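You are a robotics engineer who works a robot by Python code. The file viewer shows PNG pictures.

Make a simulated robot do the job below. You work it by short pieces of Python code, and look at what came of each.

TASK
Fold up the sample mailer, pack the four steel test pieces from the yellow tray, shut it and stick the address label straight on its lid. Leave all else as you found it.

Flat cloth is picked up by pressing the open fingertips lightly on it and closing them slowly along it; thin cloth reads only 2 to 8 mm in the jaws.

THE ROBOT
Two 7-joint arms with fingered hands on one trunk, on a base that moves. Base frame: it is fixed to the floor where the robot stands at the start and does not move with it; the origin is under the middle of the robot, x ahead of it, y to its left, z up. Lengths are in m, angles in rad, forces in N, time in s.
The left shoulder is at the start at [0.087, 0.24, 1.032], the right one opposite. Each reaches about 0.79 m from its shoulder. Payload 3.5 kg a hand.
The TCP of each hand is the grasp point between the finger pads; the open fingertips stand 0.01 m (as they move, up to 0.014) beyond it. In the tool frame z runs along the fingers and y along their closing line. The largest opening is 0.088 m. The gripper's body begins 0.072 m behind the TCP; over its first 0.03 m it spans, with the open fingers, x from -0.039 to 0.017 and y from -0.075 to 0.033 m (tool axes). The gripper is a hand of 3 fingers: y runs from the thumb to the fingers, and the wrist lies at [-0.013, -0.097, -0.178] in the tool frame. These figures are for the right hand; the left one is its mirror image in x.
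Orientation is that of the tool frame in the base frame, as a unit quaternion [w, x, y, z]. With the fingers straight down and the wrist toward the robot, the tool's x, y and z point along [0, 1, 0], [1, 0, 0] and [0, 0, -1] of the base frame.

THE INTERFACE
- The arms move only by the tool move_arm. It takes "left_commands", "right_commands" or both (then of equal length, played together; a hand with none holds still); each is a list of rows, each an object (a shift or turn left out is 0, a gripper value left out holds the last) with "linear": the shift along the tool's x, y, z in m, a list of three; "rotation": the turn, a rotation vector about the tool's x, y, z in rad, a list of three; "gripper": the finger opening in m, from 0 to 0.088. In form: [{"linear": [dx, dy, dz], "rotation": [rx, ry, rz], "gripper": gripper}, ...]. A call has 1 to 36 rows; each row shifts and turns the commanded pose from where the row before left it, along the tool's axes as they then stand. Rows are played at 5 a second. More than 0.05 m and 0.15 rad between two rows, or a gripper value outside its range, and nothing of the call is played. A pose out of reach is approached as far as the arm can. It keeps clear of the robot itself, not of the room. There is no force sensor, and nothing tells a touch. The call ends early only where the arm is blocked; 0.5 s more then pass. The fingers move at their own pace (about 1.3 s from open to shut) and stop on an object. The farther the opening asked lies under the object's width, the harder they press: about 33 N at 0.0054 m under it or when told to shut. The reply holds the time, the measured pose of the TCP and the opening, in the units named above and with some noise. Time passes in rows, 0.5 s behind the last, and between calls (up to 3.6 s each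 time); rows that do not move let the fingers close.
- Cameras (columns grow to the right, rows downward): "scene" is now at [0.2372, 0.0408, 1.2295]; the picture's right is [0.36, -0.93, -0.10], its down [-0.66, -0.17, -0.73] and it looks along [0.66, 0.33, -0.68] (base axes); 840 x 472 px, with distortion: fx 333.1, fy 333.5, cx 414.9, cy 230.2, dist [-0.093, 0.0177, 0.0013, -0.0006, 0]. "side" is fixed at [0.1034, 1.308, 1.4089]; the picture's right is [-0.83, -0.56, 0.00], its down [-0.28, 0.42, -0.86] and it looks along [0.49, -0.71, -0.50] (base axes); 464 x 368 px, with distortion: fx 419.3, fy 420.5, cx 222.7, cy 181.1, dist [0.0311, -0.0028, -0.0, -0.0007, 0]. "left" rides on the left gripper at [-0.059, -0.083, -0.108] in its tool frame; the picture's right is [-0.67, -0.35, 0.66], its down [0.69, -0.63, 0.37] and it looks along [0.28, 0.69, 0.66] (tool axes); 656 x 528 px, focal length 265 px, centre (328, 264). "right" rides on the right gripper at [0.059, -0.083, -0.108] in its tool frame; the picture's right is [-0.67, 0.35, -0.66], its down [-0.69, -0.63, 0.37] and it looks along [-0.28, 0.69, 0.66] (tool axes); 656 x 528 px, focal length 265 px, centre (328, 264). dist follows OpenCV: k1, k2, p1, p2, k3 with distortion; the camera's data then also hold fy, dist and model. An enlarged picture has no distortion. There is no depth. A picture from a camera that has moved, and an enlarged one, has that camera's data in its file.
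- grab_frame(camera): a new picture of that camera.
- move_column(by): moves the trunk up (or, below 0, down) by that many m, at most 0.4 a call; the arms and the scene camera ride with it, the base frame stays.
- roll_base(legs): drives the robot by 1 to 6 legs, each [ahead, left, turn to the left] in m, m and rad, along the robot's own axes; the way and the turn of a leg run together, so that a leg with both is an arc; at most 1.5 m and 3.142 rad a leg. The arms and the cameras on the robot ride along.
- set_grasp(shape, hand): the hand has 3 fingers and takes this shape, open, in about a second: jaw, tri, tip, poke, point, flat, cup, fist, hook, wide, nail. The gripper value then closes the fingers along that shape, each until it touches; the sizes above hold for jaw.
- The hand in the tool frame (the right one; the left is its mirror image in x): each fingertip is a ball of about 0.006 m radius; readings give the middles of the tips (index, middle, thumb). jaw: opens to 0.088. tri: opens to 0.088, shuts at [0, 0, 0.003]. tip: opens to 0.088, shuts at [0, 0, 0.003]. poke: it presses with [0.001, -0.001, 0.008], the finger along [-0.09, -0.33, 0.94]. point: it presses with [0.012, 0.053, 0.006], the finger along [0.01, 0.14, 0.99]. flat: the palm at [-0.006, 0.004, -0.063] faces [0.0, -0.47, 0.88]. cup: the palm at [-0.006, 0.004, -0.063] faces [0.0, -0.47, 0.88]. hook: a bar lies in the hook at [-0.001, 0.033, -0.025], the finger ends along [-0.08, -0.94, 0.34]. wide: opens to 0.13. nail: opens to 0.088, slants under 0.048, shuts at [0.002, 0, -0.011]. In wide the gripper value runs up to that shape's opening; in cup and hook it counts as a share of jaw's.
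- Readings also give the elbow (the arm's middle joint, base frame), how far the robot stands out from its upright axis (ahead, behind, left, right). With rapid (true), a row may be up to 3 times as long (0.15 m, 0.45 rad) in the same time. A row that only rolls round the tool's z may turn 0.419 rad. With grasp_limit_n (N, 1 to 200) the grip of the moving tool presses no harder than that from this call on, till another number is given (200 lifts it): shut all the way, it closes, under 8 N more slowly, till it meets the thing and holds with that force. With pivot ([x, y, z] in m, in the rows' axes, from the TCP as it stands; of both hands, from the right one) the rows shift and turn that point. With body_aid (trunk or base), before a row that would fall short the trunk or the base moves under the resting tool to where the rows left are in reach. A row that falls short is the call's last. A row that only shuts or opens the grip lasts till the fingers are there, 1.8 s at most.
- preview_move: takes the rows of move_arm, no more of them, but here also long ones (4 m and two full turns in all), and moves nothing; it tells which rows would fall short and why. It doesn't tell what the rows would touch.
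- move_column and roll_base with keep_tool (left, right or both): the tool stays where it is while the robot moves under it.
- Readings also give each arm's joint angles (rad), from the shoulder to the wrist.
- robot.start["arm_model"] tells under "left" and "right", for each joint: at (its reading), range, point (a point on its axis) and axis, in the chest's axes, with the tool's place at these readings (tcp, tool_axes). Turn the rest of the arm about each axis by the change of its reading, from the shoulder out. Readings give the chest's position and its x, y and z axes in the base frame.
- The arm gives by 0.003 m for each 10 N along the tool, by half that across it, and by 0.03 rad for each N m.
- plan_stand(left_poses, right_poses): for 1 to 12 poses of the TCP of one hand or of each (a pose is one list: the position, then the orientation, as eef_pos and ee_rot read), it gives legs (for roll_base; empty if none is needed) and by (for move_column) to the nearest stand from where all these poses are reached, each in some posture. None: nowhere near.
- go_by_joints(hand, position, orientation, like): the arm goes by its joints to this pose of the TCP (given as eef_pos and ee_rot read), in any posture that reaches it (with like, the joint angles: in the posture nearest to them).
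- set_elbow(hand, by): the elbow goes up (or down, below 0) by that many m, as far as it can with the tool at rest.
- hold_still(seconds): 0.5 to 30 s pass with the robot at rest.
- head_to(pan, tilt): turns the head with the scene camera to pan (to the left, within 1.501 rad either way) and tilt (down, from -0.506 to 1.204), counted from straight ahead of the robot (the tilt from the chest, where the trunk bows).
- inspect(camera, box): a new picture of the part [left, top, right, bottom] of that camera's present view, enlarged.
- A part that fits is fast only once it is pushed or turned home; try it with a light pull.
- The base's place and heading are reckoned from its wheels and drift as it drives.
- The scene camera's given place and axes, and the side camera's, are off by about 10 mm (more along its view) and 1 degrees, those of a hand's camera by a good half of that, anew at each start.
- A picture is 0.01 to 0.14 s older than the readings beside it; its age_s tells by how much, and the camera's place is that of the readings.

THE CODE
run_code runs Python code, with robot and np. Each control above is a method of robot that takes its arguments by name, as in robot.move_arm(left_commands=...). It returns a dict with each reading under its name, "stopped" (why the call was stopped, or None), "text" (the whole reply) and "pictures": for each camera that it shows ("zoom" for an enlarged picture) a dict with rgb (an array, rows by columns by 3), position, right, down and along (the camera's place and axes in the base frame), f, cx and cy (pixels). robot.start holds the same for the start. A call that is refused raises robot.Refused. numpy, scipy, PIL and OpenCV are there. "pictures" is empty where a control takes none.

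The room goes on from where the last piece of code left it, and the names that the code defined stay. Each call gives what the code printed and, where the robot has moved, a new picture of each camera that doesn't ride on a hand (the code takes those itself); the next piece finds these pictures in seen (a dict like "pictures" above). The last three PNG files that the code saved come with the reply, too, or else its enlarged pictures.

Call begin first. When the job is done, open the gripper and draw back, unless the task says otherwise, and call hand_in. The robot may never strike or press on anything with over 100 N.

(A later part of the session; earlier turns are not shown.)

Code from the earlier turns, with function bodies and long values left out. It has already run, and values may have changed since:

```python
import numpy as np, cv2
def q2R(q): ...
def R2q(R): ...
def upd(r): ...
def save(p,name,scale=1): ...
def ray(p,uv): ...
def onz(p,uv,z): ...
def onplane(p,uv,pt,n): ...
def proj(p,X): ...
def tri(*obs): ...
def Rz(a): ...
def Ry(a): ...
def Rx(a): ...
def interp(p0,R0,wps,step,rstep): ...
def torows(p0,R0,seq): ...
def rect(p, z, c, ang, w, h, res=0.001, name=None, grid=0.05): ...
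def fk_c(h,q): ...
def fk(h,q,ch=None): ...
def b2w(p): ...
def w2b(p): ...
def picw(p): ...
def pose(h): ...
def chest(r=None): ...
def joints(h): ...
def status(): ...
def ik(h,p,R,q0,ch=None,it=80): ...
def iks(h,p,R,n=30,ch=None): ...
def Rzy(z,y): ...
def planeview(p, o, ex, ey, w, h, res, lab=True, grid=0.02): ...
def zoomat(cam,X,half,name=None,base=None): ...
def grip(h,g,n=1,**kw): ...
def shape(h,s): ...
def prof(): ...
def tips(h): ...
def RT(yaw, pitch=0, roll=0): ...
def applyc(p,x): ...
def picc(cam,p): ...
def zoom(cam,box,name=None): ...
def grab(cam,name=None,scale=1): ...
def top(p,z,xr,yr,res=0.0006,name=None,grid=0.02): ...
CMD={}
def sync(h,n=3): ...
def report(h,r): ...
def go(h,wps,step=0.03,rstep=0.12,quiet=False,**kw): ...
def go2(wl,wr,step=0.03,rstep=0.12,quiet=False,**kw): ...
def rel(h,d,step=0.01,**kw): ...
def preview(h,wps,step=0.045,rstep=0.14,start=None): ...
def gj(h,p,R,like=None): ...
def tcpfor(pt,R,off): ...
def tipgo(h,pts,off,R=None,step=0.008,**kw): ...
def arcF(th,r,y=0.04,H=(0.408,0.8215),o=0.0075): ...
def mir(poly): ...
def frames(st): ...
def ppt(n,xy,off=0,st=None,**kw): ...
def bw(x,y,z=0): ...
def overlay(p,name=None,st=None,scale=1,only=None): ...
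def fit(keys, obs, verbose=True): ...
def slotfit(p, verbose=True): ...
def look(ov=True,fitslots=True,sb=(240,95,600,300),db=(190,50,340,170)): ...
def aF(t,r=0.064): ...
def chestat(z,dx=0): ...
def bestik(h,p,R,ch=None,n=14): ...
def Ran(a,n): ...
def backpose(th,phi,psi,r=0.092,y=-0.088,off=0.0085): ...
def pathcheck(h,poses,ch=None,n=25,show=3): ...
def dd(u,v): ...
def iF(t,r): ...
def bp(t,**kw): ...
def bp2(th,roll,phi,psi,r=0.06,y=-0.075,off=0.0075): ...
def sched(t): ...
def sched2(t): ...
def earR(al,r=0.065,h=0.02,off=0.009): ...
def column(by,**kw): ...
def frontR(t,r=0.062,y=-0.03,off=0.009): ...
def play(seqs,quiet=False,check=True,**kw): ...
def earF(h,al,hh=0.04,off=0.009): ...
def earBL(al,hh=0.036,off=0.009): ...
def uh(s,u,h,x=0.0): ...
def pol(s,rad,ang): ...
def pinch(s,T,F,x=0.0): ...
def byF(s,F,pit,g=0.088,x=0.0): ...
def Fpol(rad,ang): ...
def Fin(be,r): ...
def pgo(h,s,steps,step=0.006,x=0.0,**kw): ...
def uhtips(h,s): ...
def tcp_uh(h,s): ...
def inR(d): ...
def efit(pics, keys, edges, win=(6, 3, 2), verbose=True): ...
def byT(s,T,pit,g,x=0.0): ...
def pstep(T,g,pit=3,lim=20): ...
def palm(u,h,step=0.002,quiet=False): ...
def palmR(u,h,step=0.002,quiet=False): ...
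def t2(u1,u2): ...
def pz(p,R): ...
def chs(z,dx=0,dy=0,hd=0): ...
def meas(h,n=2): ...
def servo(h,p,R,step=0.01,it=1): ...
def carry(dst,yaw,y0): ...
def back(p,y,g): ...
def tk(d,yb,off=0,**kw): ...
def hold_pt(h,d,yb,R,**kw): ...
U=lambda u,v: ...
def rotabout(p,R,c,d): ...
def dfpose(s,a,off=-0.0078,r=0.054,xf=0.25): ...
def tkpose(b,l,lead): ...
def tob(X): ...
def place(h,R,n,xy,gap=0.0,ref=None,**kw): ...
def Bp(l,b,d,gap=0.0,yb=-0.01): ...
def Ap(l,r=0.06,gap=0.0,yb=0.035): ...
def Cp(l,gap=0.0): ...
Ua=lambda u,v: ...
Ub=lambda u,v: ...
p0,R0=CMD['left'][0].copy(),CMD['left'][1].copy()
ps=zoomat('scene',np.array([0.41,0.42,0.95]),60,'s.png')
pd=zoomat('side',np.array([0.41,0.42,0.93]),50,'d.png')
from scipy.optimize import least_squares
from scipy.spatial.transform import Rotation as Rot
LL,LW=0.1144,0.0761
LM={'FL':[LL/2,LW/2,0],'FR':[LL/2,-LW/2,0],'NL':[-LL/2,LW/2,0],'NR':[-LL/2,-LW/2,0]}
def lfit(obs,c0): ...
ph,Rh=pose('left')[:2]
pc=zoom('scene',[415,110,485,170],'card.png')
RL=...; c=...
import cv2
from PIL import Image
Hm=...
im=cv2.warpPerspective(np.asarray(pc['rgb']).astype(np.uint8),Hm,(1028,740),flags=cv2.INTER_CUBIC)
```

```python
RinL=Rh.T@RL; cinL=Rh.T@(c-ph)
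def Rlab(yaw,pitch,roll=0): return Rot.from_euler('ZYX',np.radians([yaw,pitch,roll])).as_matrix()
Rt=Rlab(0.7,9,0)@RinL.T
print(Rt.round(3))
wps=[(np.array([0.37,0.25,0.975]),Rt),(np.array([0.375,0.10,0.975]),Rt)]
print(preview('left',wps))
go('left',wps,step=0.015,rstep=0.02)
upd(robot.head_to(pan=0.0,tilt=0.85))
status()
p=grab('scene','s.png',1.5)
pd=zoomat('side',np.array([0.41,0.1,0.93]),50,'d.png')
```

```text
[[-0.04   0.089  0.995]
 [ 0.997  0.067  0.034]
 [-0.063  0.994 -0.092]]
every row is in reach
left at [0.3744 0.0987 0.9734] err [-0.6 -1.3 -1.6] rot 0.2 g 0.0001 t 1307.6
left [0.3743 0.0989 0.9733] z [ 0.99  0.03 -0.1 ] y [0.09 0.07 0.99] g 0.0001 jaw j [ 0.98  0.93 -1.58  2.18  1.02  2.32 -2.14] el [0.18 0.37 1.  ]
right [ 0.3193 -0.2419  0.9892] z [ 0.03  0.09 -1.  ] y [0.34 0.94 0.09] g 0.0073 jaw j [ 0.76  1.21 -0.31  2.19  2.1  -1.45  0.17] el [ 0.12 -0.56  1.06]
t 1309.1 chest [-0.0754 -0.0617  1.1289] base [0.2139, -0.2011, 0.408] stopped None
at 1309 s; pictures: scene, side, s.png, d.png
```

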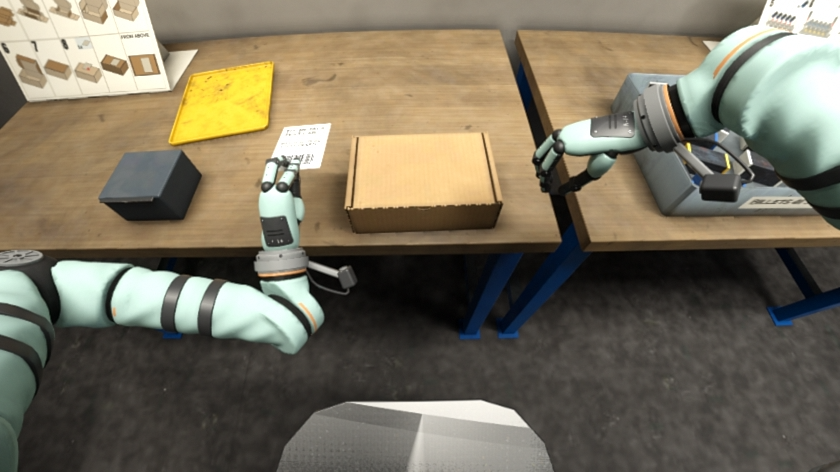

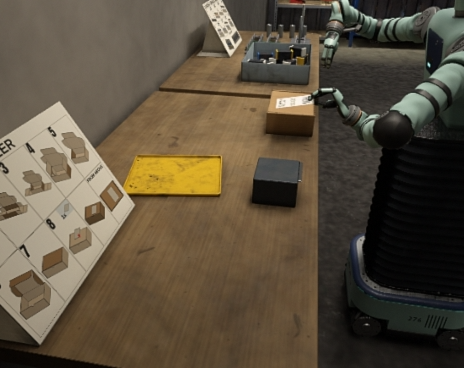

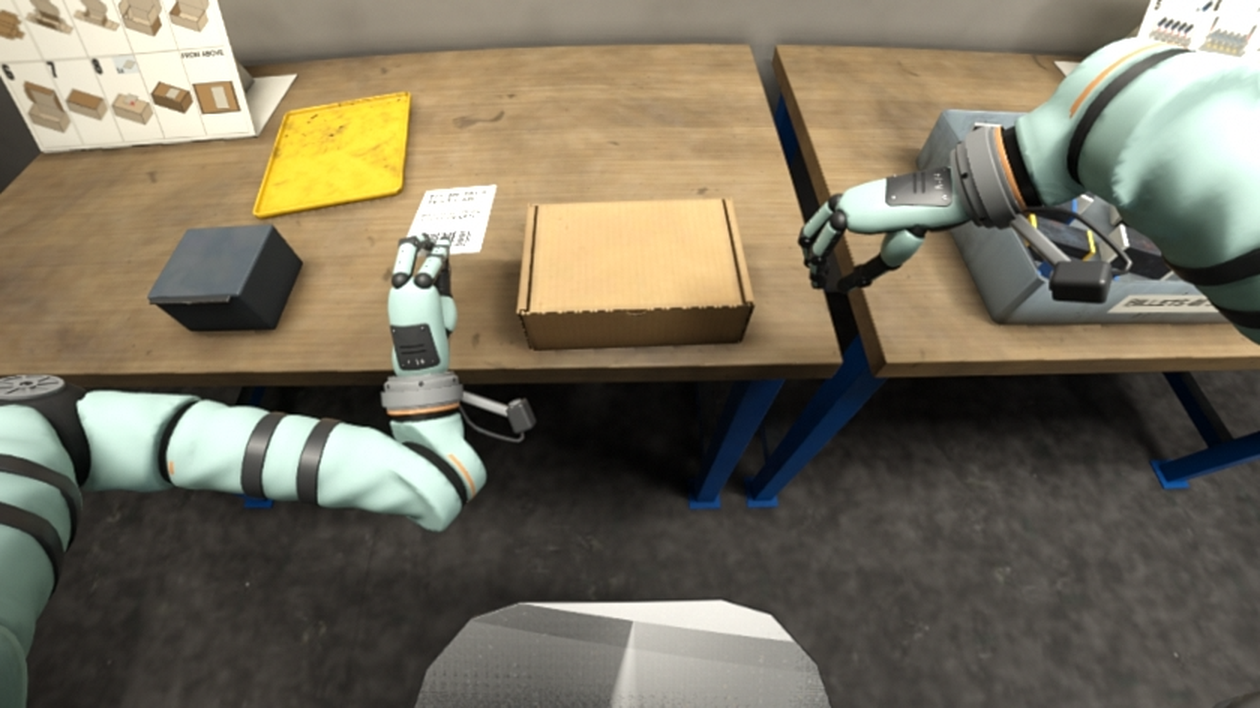

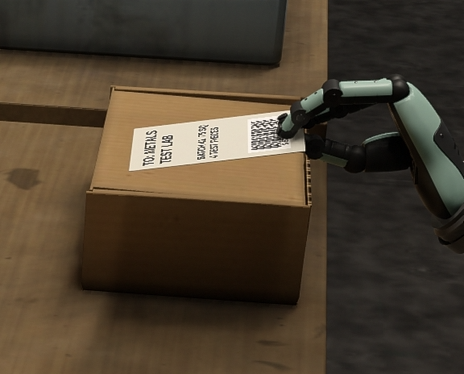

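```python
pb=zoom('scene',[335,120,515,222],'b.png')
ps=zoomat('scene',np.array([0.42,0.1,0.96]),70,'s.png')
pd=zoomat('side',np.array([0.42,0.1,0.955]),39,'d.png')
ph,Rh=pose('left')[:2]
```

```text
at 1309 s; pictures: b.png, s.png, d.png
```

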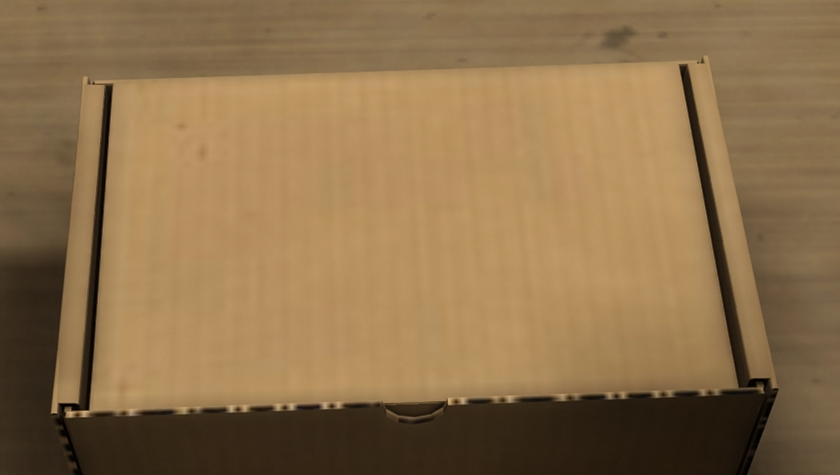

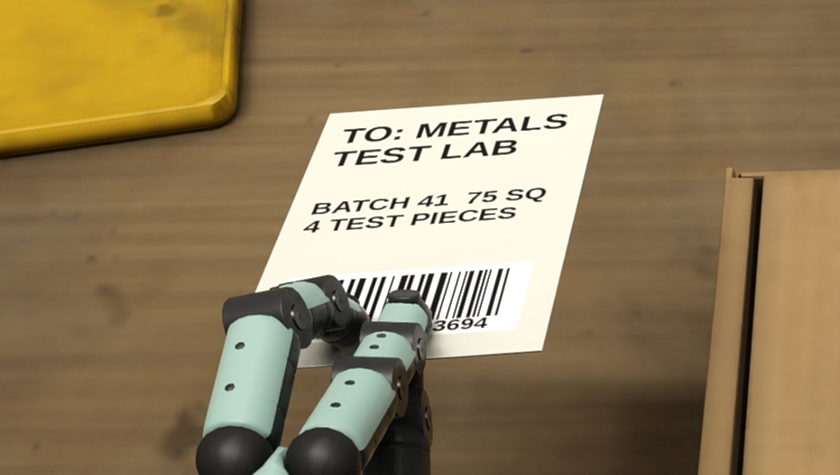

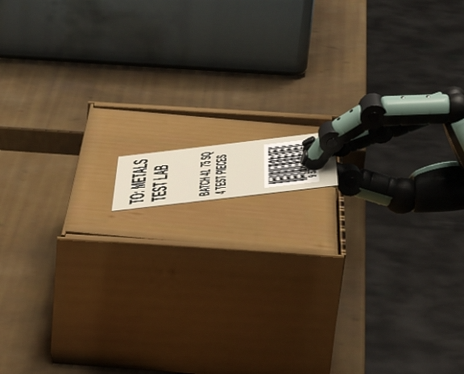

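```python
c,RL=lfit([(ps,'FL',(329,114)),(ps,'FR',(604,94)),(ps,'NR',(542,350)),(pd,'FL',(112,210)),(pd,'FR',(118,156)),(pd,'NL',(338,185))],[0.42,0.1,0.96])
for k in LM: print(k,(c+RL@np.array(LM[k])).round(4))
print('in tool',(Rh.T@(c-ph)).round(4),(Rh.T@RL).round(3))
print('near edge mid in tool',(Rh.T@(c+RL@[-LL/2,0,0]-ph)).round(4))
print([ (Rh.T@(t-ph)).round(4) for t in tips('left')])
for n,uv,z in [('lid BL',(114,81),0.899),('lid BR',(680,62),0.899),('lid FL',(91,410),0.896),('lid FR',(738,388),0.896),('out BL',(83,76),0.899),('out BR',(707,56),0.899),('out FL',(51,414),0.899),('out FR',(777,388),0.899),('notch',(415,403),0.896)]:
    print(n,onz(pb,uv,z).round(4))
print(tri((pb,(83,76)),(pd,(57,237))),tri((pb,(707,56)),(pd,(89,102))),tri((pb,(51,414)),(pd,(345,256))))
```

```text
label c [0.4246 0.1003 0.9633] yaw,pitch(down+),roll [ 1.8 10.3 -2. ] res [ 0.7  0.5 -0.9 -0.2 -0.   0.7 -0.9  0.  -0.4 -0.4  0.  -1.2]
FL [0.4794 0.14   0.9517]
FR [0.4822 0.064  0.9544]
NL [0.3669 0.1365 0.9722]
NR [0.3698 0.0605 0.9749]
in tool [ 0.0003 -0.0051  0.051 ] [[ 0.007  1.    -0.028]
 [-0.084  0.029  0.996]
 [ 0.996 -0.005  0.084]]
near edge mid in tool [-0.0001 -0.0003 -0.006 ]
[array([-0.0057,  0.0024,  0.0025]), array([0.009 , 0.0035, 0.0033]), array([-0.    , -0.0058,  0.0018])]
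lid BL [0.51  0.03  0.899]
lid BR [ 0.5137 -0.1873  0.899 ]
lid FL [0.3581 0.0273 0.896 ]
lid FR [ 0.3616 -0.1885  0.896 ]
out BL [0.5131 0.0422 0.899 ]
out BR [ 0.5167 -0.198   0.899 ]
out FL [0.3547 0.0397 0.899 ]
out FR [ 0.3591 -0.2005  0.899 ]
notch [ 0.3582 -0.0806  0.896 ]
(array([0.5143, 0.0426, 0.8976]), [0.00024594674436899773, 0.0002459467443690689]) (array([ 0.5177, -0.1983,  0.8975]), [0.00038332295483639903, 0.00038332295483629083]) (array([0.3557, 0.0402, 0.8971]), [0.0003066853963992705, 0.0003066853963994353])
at 1309 s; pictures: none, as the robot has not moved
```

```python
RinL=Rh.T@RL; cinL=Rh.T@(c-ph)
BY=0.9
FE=np.array([0.4947,-0.0981,0.898])
def ltool(fe,yaw,pitch,roll=0):
    RLw=Rlab(yaw,pitch,roll); Rt=RLw@RinL.T
    cw=np.array(fe)-RLw@np.array([LL/2,0,0])
    return cw-Rt@cinL,Rt
pt,Rt=ltool(FE+[0,0,0.02],BY,14)
print(pt,Rt.round(3))
wps=[(np.array([0.385,0.02,0.97]),Rt),(np.array([pt[0],pt[1],0.965]),Rt),(pt,Rt),(pt-[0,0,0.022],Rt),(pt+[-0.07,0,-0.015],Rt)]
print(preview('left',wps))
for hd in (85,75):
    print(hd,preview('right',[(np.array([0.40,-0.22,1.0]),RT(hd,3)),(np.array([0.484,-0.098,0.98]),RT(hd,2)),(np.array([0.484,-0.098,0.90]),RT(hd,2))]))
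```

```text
[ 0.3897 -0.0996  0.945 ] [[-0.016  0.159  0.987]
 [ 0.999  0.031  0.011]
 [-0.029  0.987 -0.16 ]]
every row is in reach
85 every row is in reach
75 every row is in reach
at 1309 s; pictures: scene, side
```

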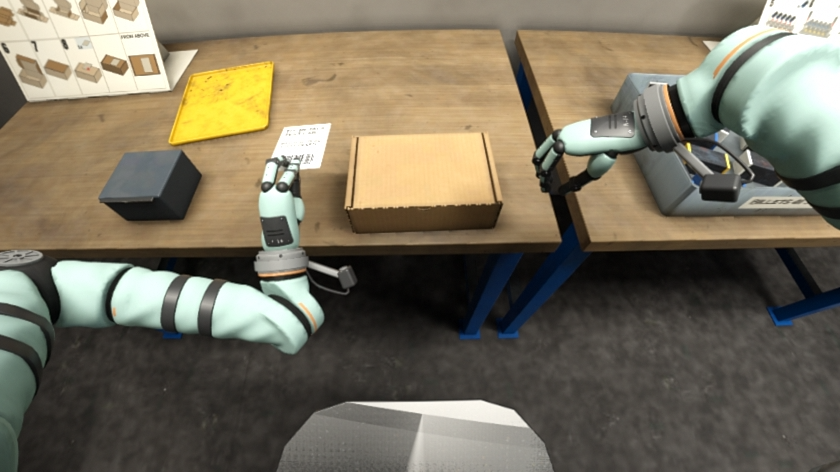

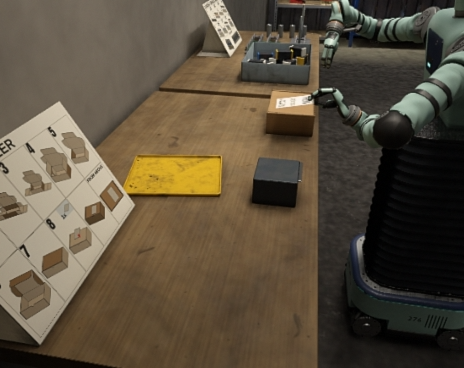

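```python
go('right',[(np.array([0.40,-0.22,1.0]),RT(80,3),0.04),(np.array([0.486,-0.13,0.985]),RT(85,2),0.04)],step=0.025)
go('left',[(np.array([0.385,0.02,0.97]),Rt),(np.array([pt[0],pt[1],0.965]),Rt),(pt,Rt)],step=0.012,rstep=0.02)
status()
pb=zoom('scene',[335,115,515,217],'b.png')
pd=zoomat('side',np.array([0.43,-0.09,0.92]),39,'d.png')
pr=grab('right','r.png',1.5)
ph,Rh=pose('left')[:2]
```

```text
right at [ 0.4873 -0.1303  0.9849] err [ 1.3 -0.3 -0.1] rot 0.2 g 0.0381 t 1311.7
left at [ 0.3923 -0.101   0.9443] err [ 2.6 -1.4 -0.7] rot 0.4 g 0.0001 t 1315.8
left [ 0.3923 -0.101   0.9443] z [ 0.99  0.01 -0.17] y [0.17 0.03 0.99] g 0.0001 jaw j [ 1.08  0.29 -1.53  1.71  1.17  2.27 -2.3 ] el [0.22 0.19 0.94]
right [ 0.4885 -0.1313  0.9846] z [ 0.01  0.03 -1.  ] y [0.09 1.   0.03] g 0.0381 jaw j [ 1.34  0.64 -0.65  1.26  2.13 -1.71 -0.2 ] el [ 0.26 -0.39  1.07]
t 1315.8 chest [-0.0749 -0.0607  1.1291] base [0.2139, -0.2011, 0.408] stopped None
at 1316 s; pictures: scene, side, b.png, d.png, r.png
```

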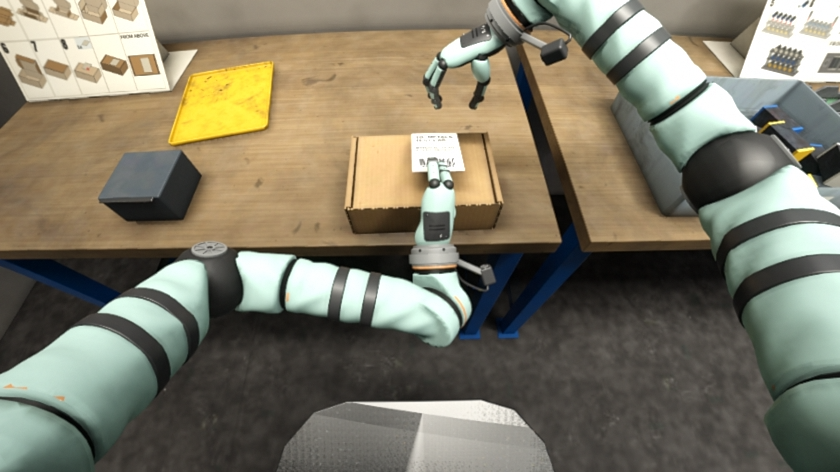

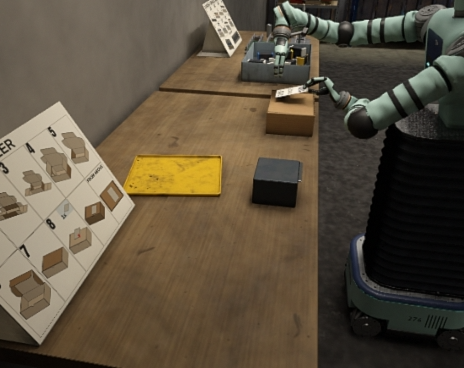

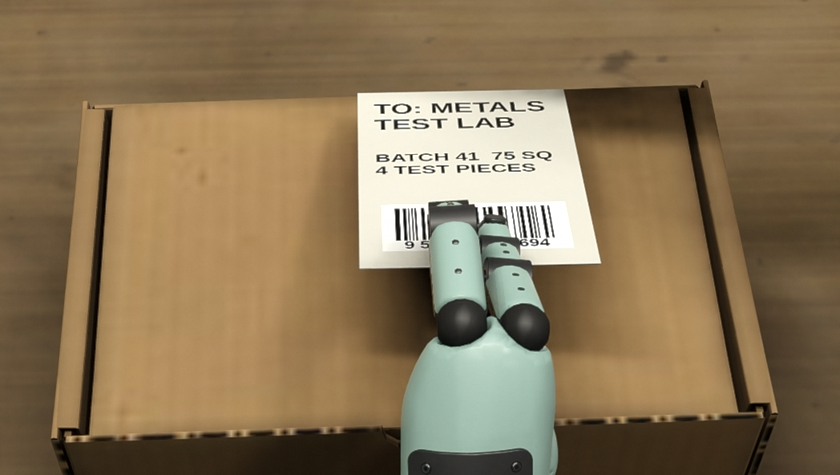

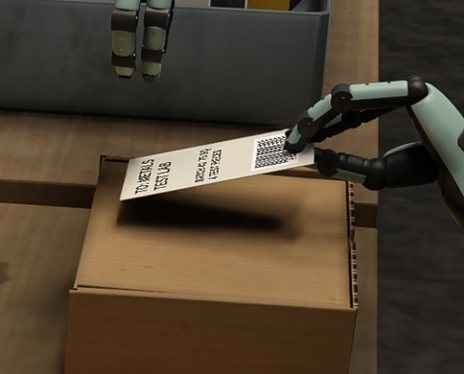

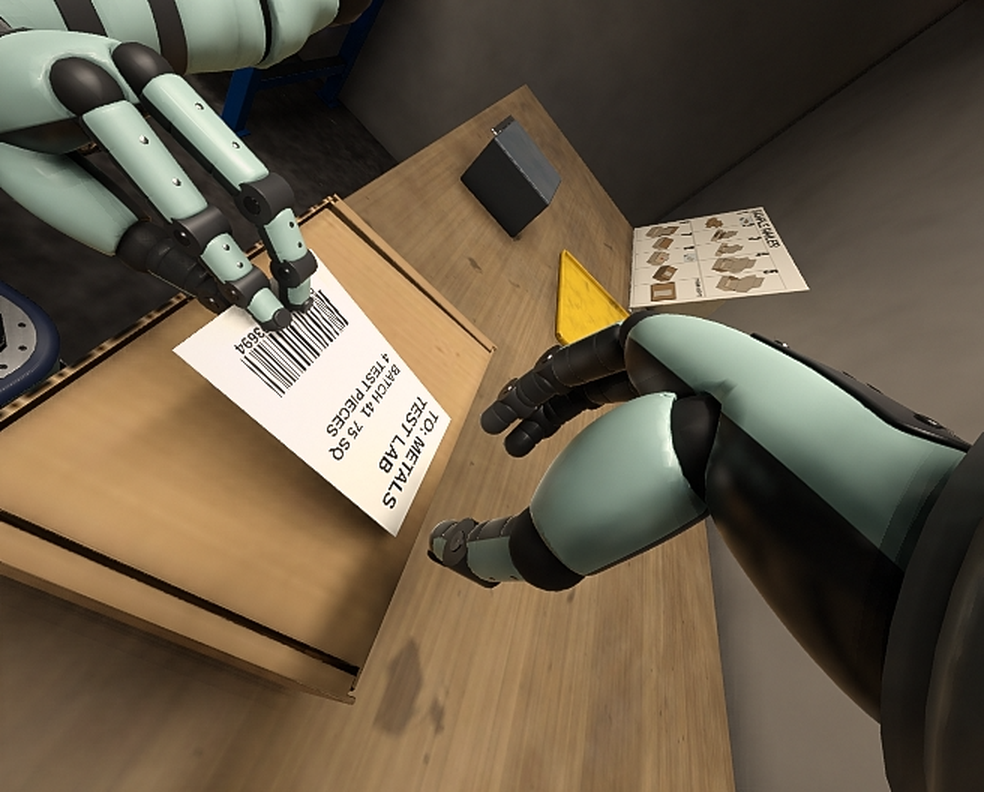

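```python
c,RL=lfit([(pb,'FL',(358,93.5)),(pb,'FR',(564,89)),(pb,'NR',(600.5,263.5)),(pb,'NL',(359.5,268.5)),(pd,'FL',(119,199.5)),(pd,'FR',(129,159.5)),(pd,'NL',(313,163))],[0.44,-0.1,0.93])
for k in LM: print(k,(c+RL@np.array(LM[k])).round(4))
print('far edge',(c+RL@[LL/2,0,0]).round(4))
print('in tool',(Rh.T@(c-ph)).round(4),(Rh.T@RL).round(3))
for n,uv,z in [('out BL',(83,101),0.8975),('out BR',(707,81),0.8975),('out FL',(51,439),0.8975),('out FR',(777,413),0.8975)]:
    print(n,onz(pb,uv,z).round(4))
print(CMD['left'][0])
```

```text
label c [ 0.4408 -0.1017  0.9297] yaw,pitch(down+),roll [-0.2 14.9 -0. ] res [-0.1 -0.1 -0.1  0.1  0.4  0.1 -0.3 -0.1 -0.4  0.3  0.1 -0.3  0.2  0. ]
FL [ 0.4962 -0.0638  0.9149]
FR [ 0.496  -0.1399  0.915 ]
NL [ 0.3856 -0.0635  0.9443]
NR [ 0.3854 -0.1396  0.9444]
far edge [ 0.4961 -0.1019  0.9149]
in tool [-0.001  -0.0064  0.0503] [[-0.011  0.999 -0.031]
 [-0.093  0.03   0.995]
 [ 0.996  0.014  0.093]]
out BL [0.5143 0.0424 0.8975]
out BR [ 0.5178 -0.1987  0.8975]
out FL [0.3556 0.04   0.8975]
out FR [ 0.3599 -0.2011  0.8975]
[ 0.3897 -0.0996  0.945 ]
at 1316 s; pictures: none, as the robot has not moved
```

```python
def lcorr(c,RL,fe,yaw,pitch,roll=0,step=0.003):
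    fe0=c+RL@[LL/2,0,0]; dR=Rlab(yaw,pitch,roll)@RL.T
    p0,R0=CMD['left']
    go('left',[(np.array(fe)+dR@(p0-fe0),dR@R0)],step=step,rstep=0.006)
FE=np.array([0.4947,-0.0984,0.898])
lcorr(c,RL,FE+[0,0,0.005],BY,14)
pb=zoom('scene',[335,115,515,217],'b.png')
pd=zoomat('side',np.array([0.43,-0.09,0.92]),39,'d.png')
pr=grab('right','r.png',1.5)
ph,Rh=pose('left')[:2]
```

```text
left at [ 0.3892 -0.0988  0.9298] err [ 1.4 -0.7 -1.6] rot 0.5 g 0.0001 t 1317.1
at 1317 s; pictures: scene, side, b.png, d.png, r.png
```

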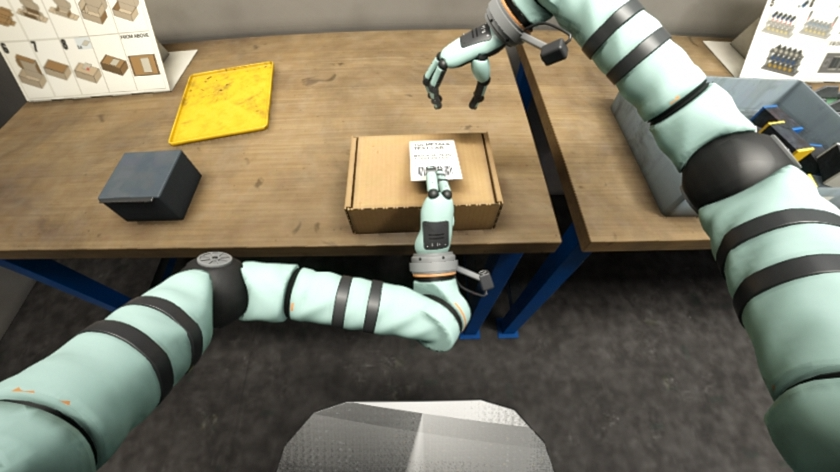

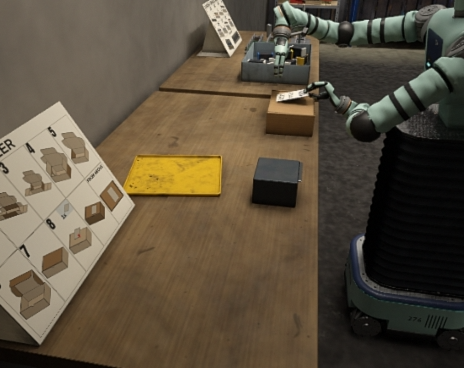

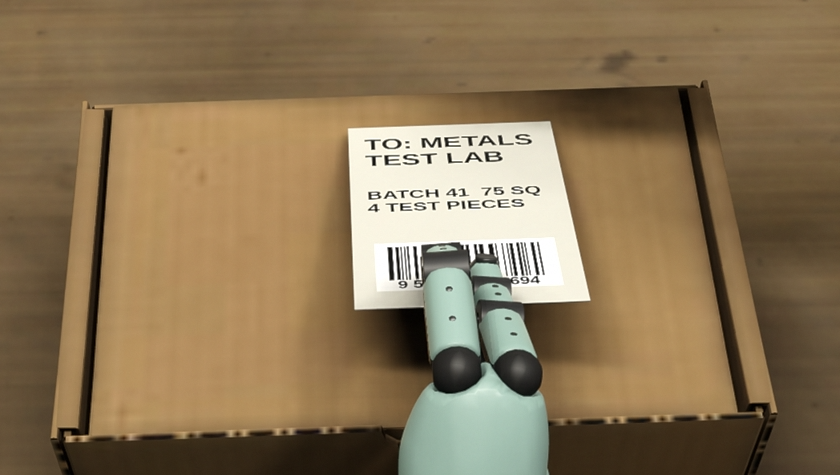

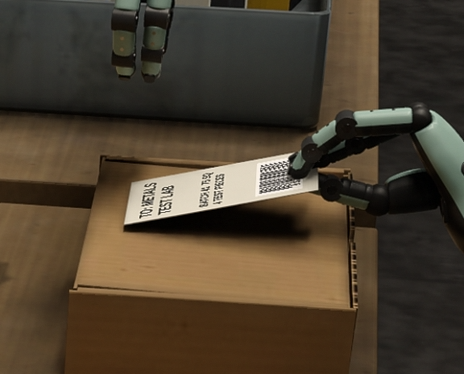

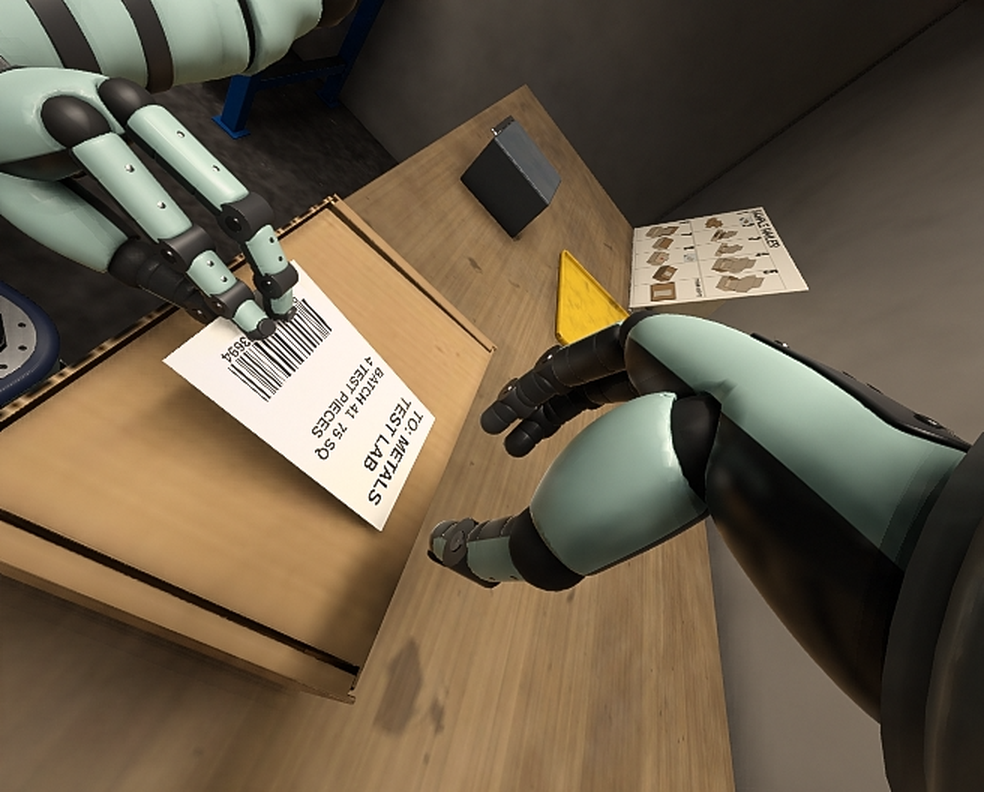

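```python
c,RL=lfit([(pb,'FL',(348,128)),(pb,'FR',(550.5,121.5)),(pb,'NR',(590.5,300.5)),(pb,'NL',(355,309.5)),(pd,'FL',(123,223.5)),(pd,'FR',(133,183)),(pd,'NL',(318,190))],[0.44,-0.1,0.93])
for k in LM: print(k,(c+RL@np.array(LM[k])).round(4))
print('far edge',(c+RL@[LL/2,0,0]).round(4))
print('in tool',(Rh.T@(c-ph)).round(4),(Rh.T@RL).round(3))
print(tips('left'),tips('right'),CMD['right'][0])
```

```text
label c [ 0.4374 -0.0988  0.9156] yaw,pitch(down+),roll [ 0.9 14.2 -0.1] res [ 0.3  0.3  0.1 -0.1  0.1  0.7 -0.5 -0.1  0.4  0.6 -1.7 -0.6  0.2 -0.9]
FL [ 0.4922 -0.0599  0.9016]
FR [ 0.4934 -0.136   0.9017]
NL [ 0.3813 -0.0617  0.9296]
NR [ 0.3825 -0.1378  0.9297]
far edge [ 0.4928 -0.0979  0.9016]
in tool [-0.0011 -0.0068  0.0497] [[-0.008  1.    -0.029]
 [-0.096  0.028  0.995]
 [ 0.995  0.01   0.096]]
[[ 0.3922 -0.1044  0.9319]
 [ 0.3927 -0.0896  0.9325]
 [ 0.3901 -0.099   0.9238]] [[ 0.4855 -0.1057  0.9818]
 [ 0.5011 -0.106   0.9814]
 [ 0.4865 -0.1584  0.9806]] [ 0.486 -0.13   0.985]
at 1317 s; pictures: none, as the robot has not moved
```

```python
rel('left',[0.0016,-0.0004,-0.0038],step=0.001)
Rr=RT(86,1)
go('right',[(np.array([0.484,-0.098,0.95]),Rr),(np.array([0.484,-0.098,0.918]),Rr)],step=0.012)
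print(tips('right'))
print(tips('left'))
pb=zoom('scene',[335,115,515,217],'b.png')
pd=zoomat('side',np.array([0.43,-0.09,0.92]),39,'d.png')
pr=grab('right','r.png',1.5)
```

```text
left at [ 0.3911 -0.0987  0.9251] err [ 1.7 -0.1 -2.5] rot 0.5 g 0.0001 t 1318.4
right at [ 0.4835 -0.098   0.9162] err [-0.5 -0.  -1.8] rot 0.2 g 0.0381 t 1320.1
[[ 0.4801 -0.0725  0.913 ]
 [ 0.4956 -0.0725  0.9125]
 [ 0.482  -0.1251  0.9127]]
[[ 0.394  -0.1042  0.9272]
 [ 0.3945 -0.0894  0.9278]
 [ 0.3919 -0.0988  0.9191]]
at 1320 s; pictures: scene, side, b.png, d.png, r.png
```

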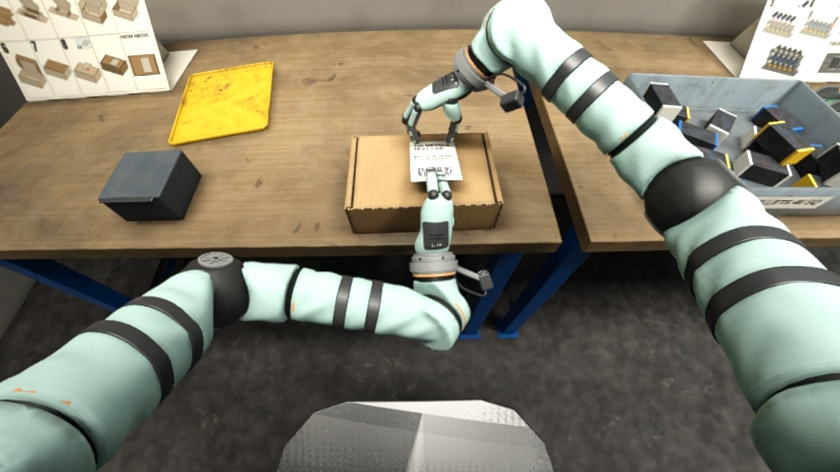

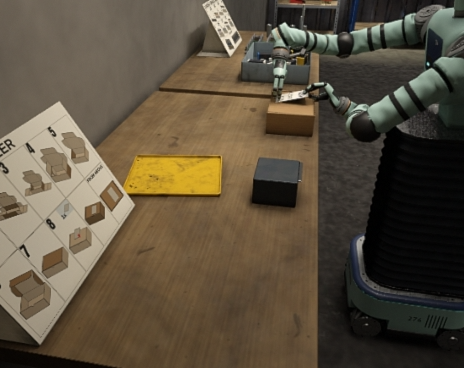

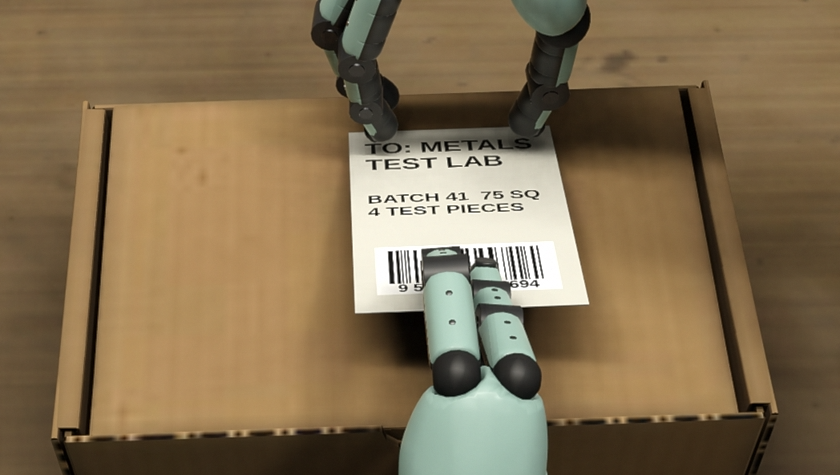

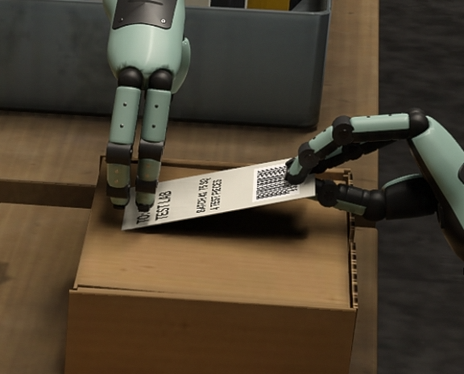

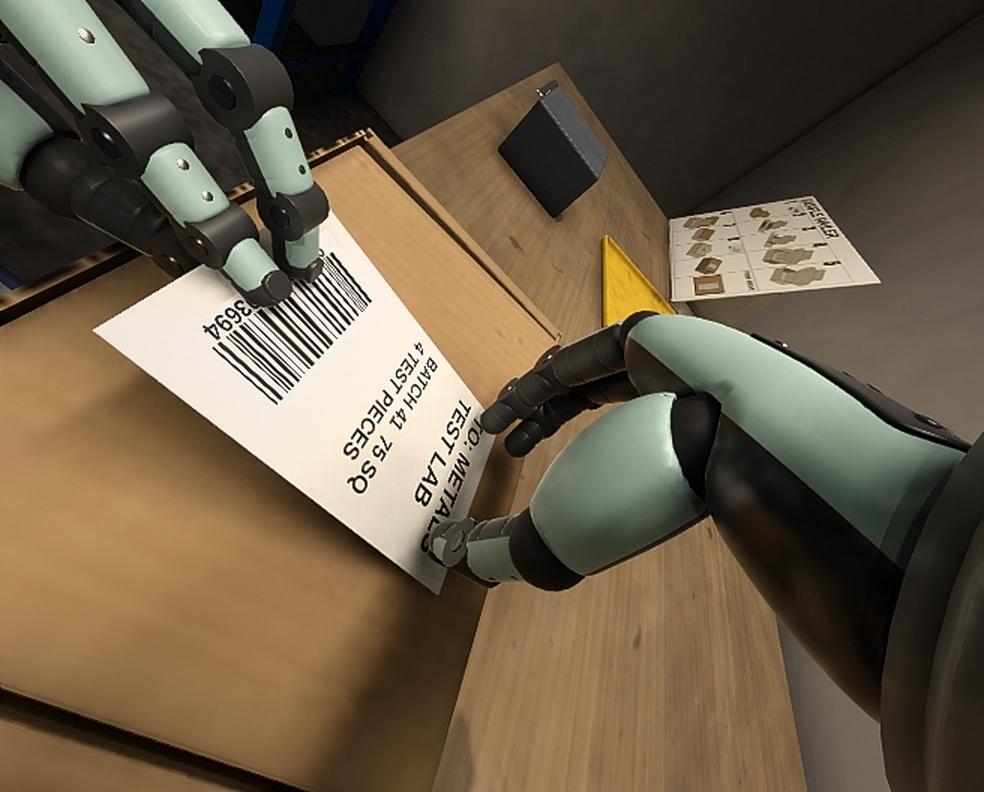

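```python
def rep(h):
    ph,Rh=pose(h)[:2]
    print(h,'cmd',CMD[h][0].round(4),'meas',meas(h,1).round(4),'tips',tips(h).round(4).tolist())
go('right',[(CMD['right'][0]+[0.002,0,-0.004],None)],step=0.002,quiet=True); rep('right')
for i in range(3):
    go('right',[(CMD['right'][0]+[0,0,-0.0015],None)],step=0.002,quiet=True); rep('right')
rep('left')
pb=zoom('scene',[335,115,515,217],'b.png')
pd=zoomat('side',np.array([0.43,-0.09,0.92]),39,'d.png')
pr=grab('right','r.png',1.5)
```

```text
right cmd [ 0.486 -0.098  0.914] meas [ 0.4865 -0.0995  0.9123] tips [[0.4831, -0.074, 0.9091], [0.4987, -0.074, 0.9086], [0.485, -0.1267, 0.9088]]
right cmd [ 0.486  -0.098   0.9125] meas [ 0.487  -0.0991  0.912 ] tips [[0.4836, -0.0735, 0.9087], [0.4991, -0.0735, 0.9082], [0.4855, -0.1262, 0.9084]]
right cmd [ 0.486 -0.098  0.911] meas [ 0.4862 -0.0995  0.9111] tips [[0.4826, -0.0742, 0.9072], [0.4981, -0.0742, 0.9067], [0.4847, -0.1257, 0.9066]]
right cmd [ 0.486  -0.098   0.9095] meas [ 0.4863 -0.0997  0.9101] tips [[0.4829, -0.0742, 0.9067], [0.4984, -0.0741, 0.9063], [0.4839, -0.1263, 0.9076]]
left cmd [ 0.3894 -0.0985  0.9276] meas [ 0.3907 -0.0986  0.9252] tips [[0.3939, -0.103, 0.927], [0.3942, -0.0893, 0.9279], [0.3917, -0.0987, 0.9192]]
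at 1325 s; pictures: scene, side, b.png, d.png, r.png
```

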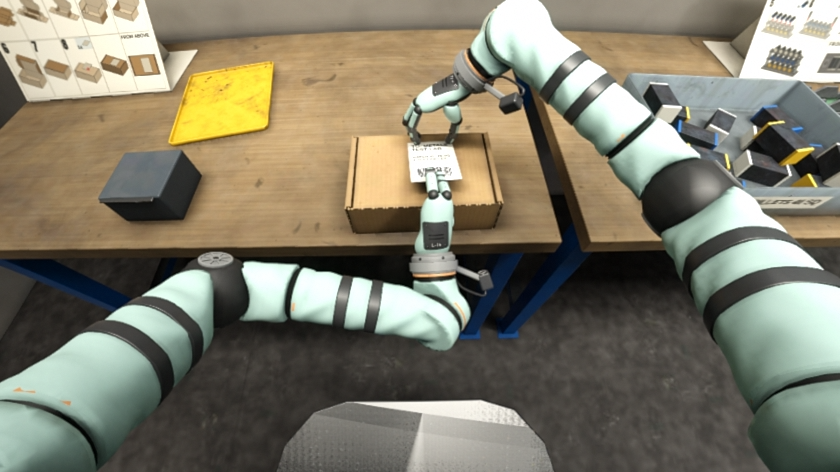

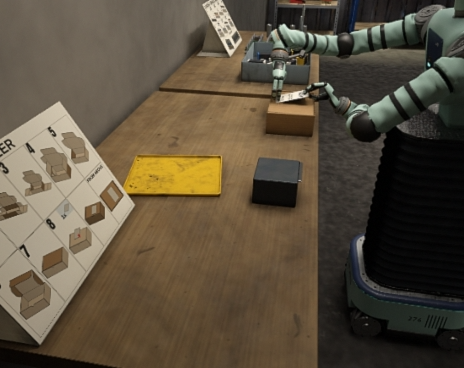

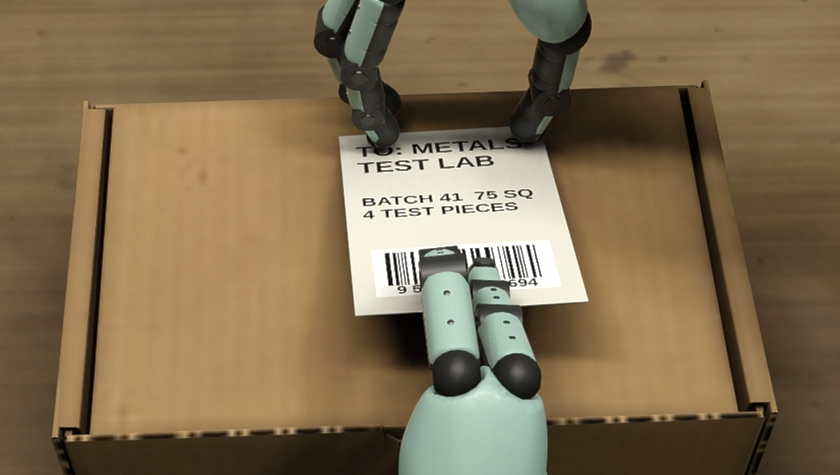

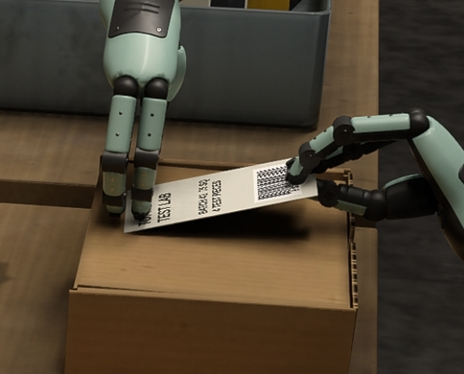

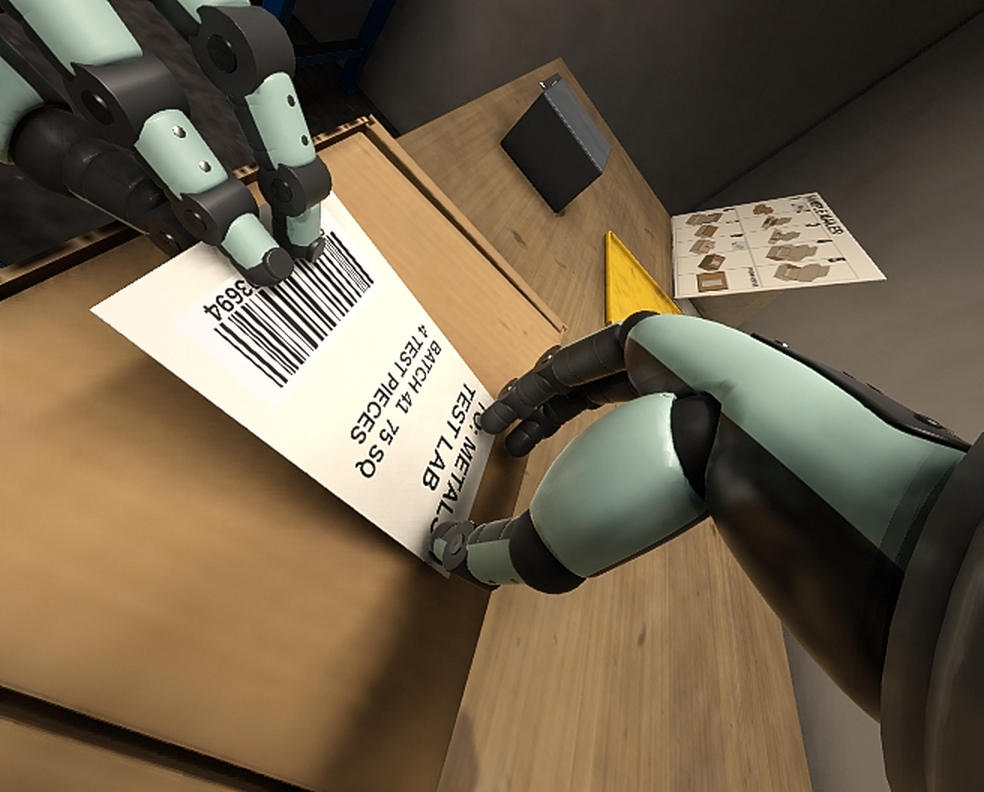

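```python
c,RL=lfit([(pb,'FL',(339,137)),(pb,'NR',(588,301.5)),(pb,'NL',(355.5,315.5)),(pd,'FL',(124,232.5)),(pd,'NL',(318,195.5))],[0.44,-0.1,0.93])
for k in LM: print(k,(c+RL@np.array(LM[k])).round(4))
print('far edge',(c+RL@[LL/2,0,0]).round(4))
```

```text
label c [ 0.4383 -0.0968  0.9121] yaw,pitch(down+),roll [ 2.8 14.5 -0.1] res [-0.   0.   0.5  0.  -0.5  0.5 -0.8  0.2 -0.1 -0.8]
FL [ 0.4917 -0.056   0.8977]
FR [ 0.4955 -0.132   0.8978]
NL [ 0.3811 -0.0615  0.9263]
NR [ 0.3849 -0.1375  0.9265]
far edge [ 0.4936 -0.094   0.8978]
at 1325 s; pictures: none, as the robot has not moved
```

```python
go('right',[(CMD['right'][0]+[0,0,0.004],None)],step=0.002,quiet=True); rep('right')
pb0=zoom('scene',[335,115,515,217],'b0.png')
p0,R0=CMD['left']
dR=Rlab(-1.9,0,0)
piv=p0+[0.003,0,-0.002]
go('left',[(piv+dR@(p0-piv)+[0.0005,0,0],dR@R0)],step=0.001,rstep=0.008)
pb=zoom('scene',[335,115,515,217],'b.png')
pd=zoomat('side',np.array([0.43,-0.09,0.92]),39,'d.png')
```

```text
right cmd [ 0.486  -0.098   0.9135] meas [ 0.4863 -0.0982  0.9134] tips [[0.4829, -0.0726, 0.9102], [0.4984, -0.0726, 0.9097], [0.484, -0.1244, 0.9111]]
left at [ 0.3924 -0.0978  0.9258] err [ 2.5  0.6 -1.8] rot 0.6 g 0.0001 t 1327.7
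at 1328 s; pictures: scene, side, b0.png, b.png, d.png
```

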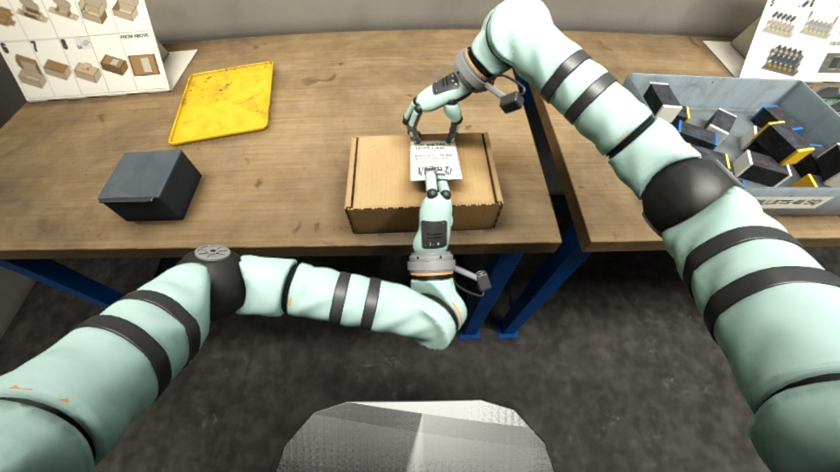

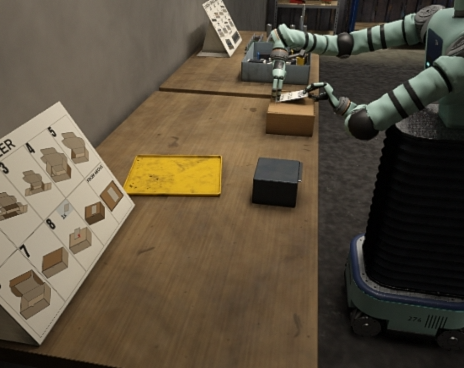

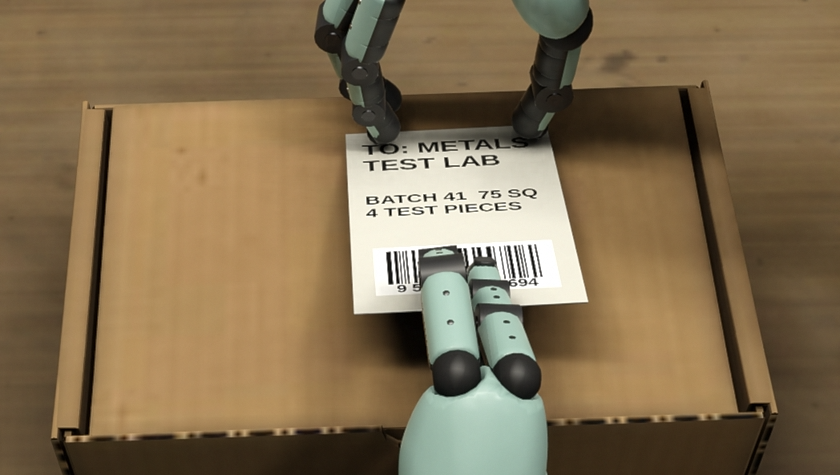

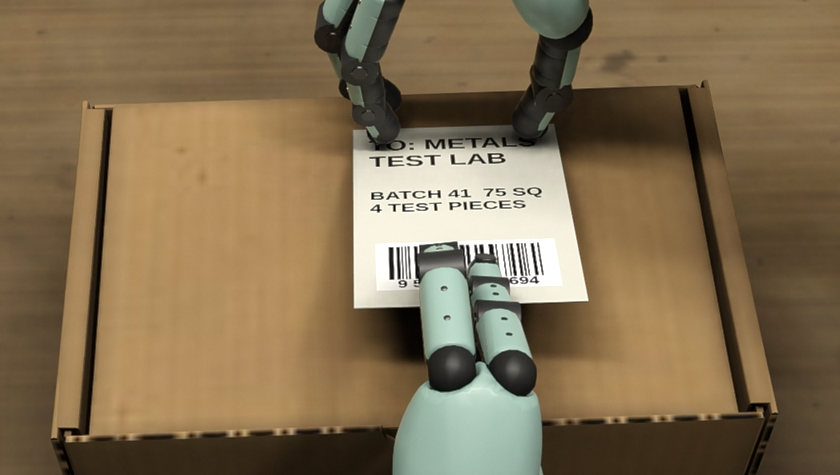

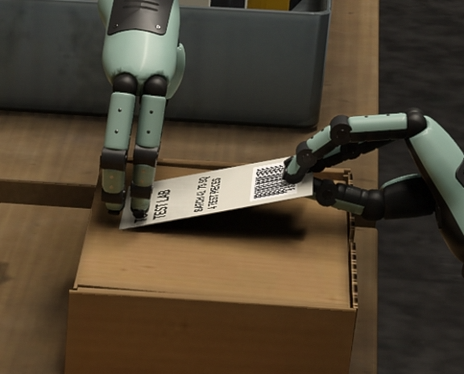

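```python
c,RL=lfit([(pb,'FL',(353,130)),(pb,'FR',(554,124.5)),(pb,'NR',(588.5,300.5)),(pb,'NL',(354.5,307.5)),(pd,'FL',(119,229)),(pd,'NL',(312,194))],[0.44,-0.1,0.93])
print('far edge',(c+RL@[LL/2,0,0]).round(4))
go('right',[(CMD['right'][0]+[0.0005,0,-0.004],None)],step=0.001,quiet=True); rep('right')
pb=zoom('scene',[335,115,515,217],'b.png')
pd=zoomat('side',np.array([0.43,-0.09,0.92]),39,'d.png')
```

```text
label c [ 0.4398 -0.0995  0.9126] yaw,pitch(down+),roll [-0.  14.7 -0.5] res [-0.   0.3  0.  -0.2  0.4  0.3 -0.4  0.  -0.7  0.1  0.2 -0.4]
far edge [ 0.4951 -0.0995  0.8981]
right cmd [ 0.4865 -0.098   0.9095] meas [ 0.4858 -0.0992  0.9104] tips [[0.4834, -0.0729, 0.9071], [0.498, -0.0736, 0.9068], [0.4836, -0.1254, 0.9082]]
at 1329 s; pictures: scene, side, b.png, d.png
```

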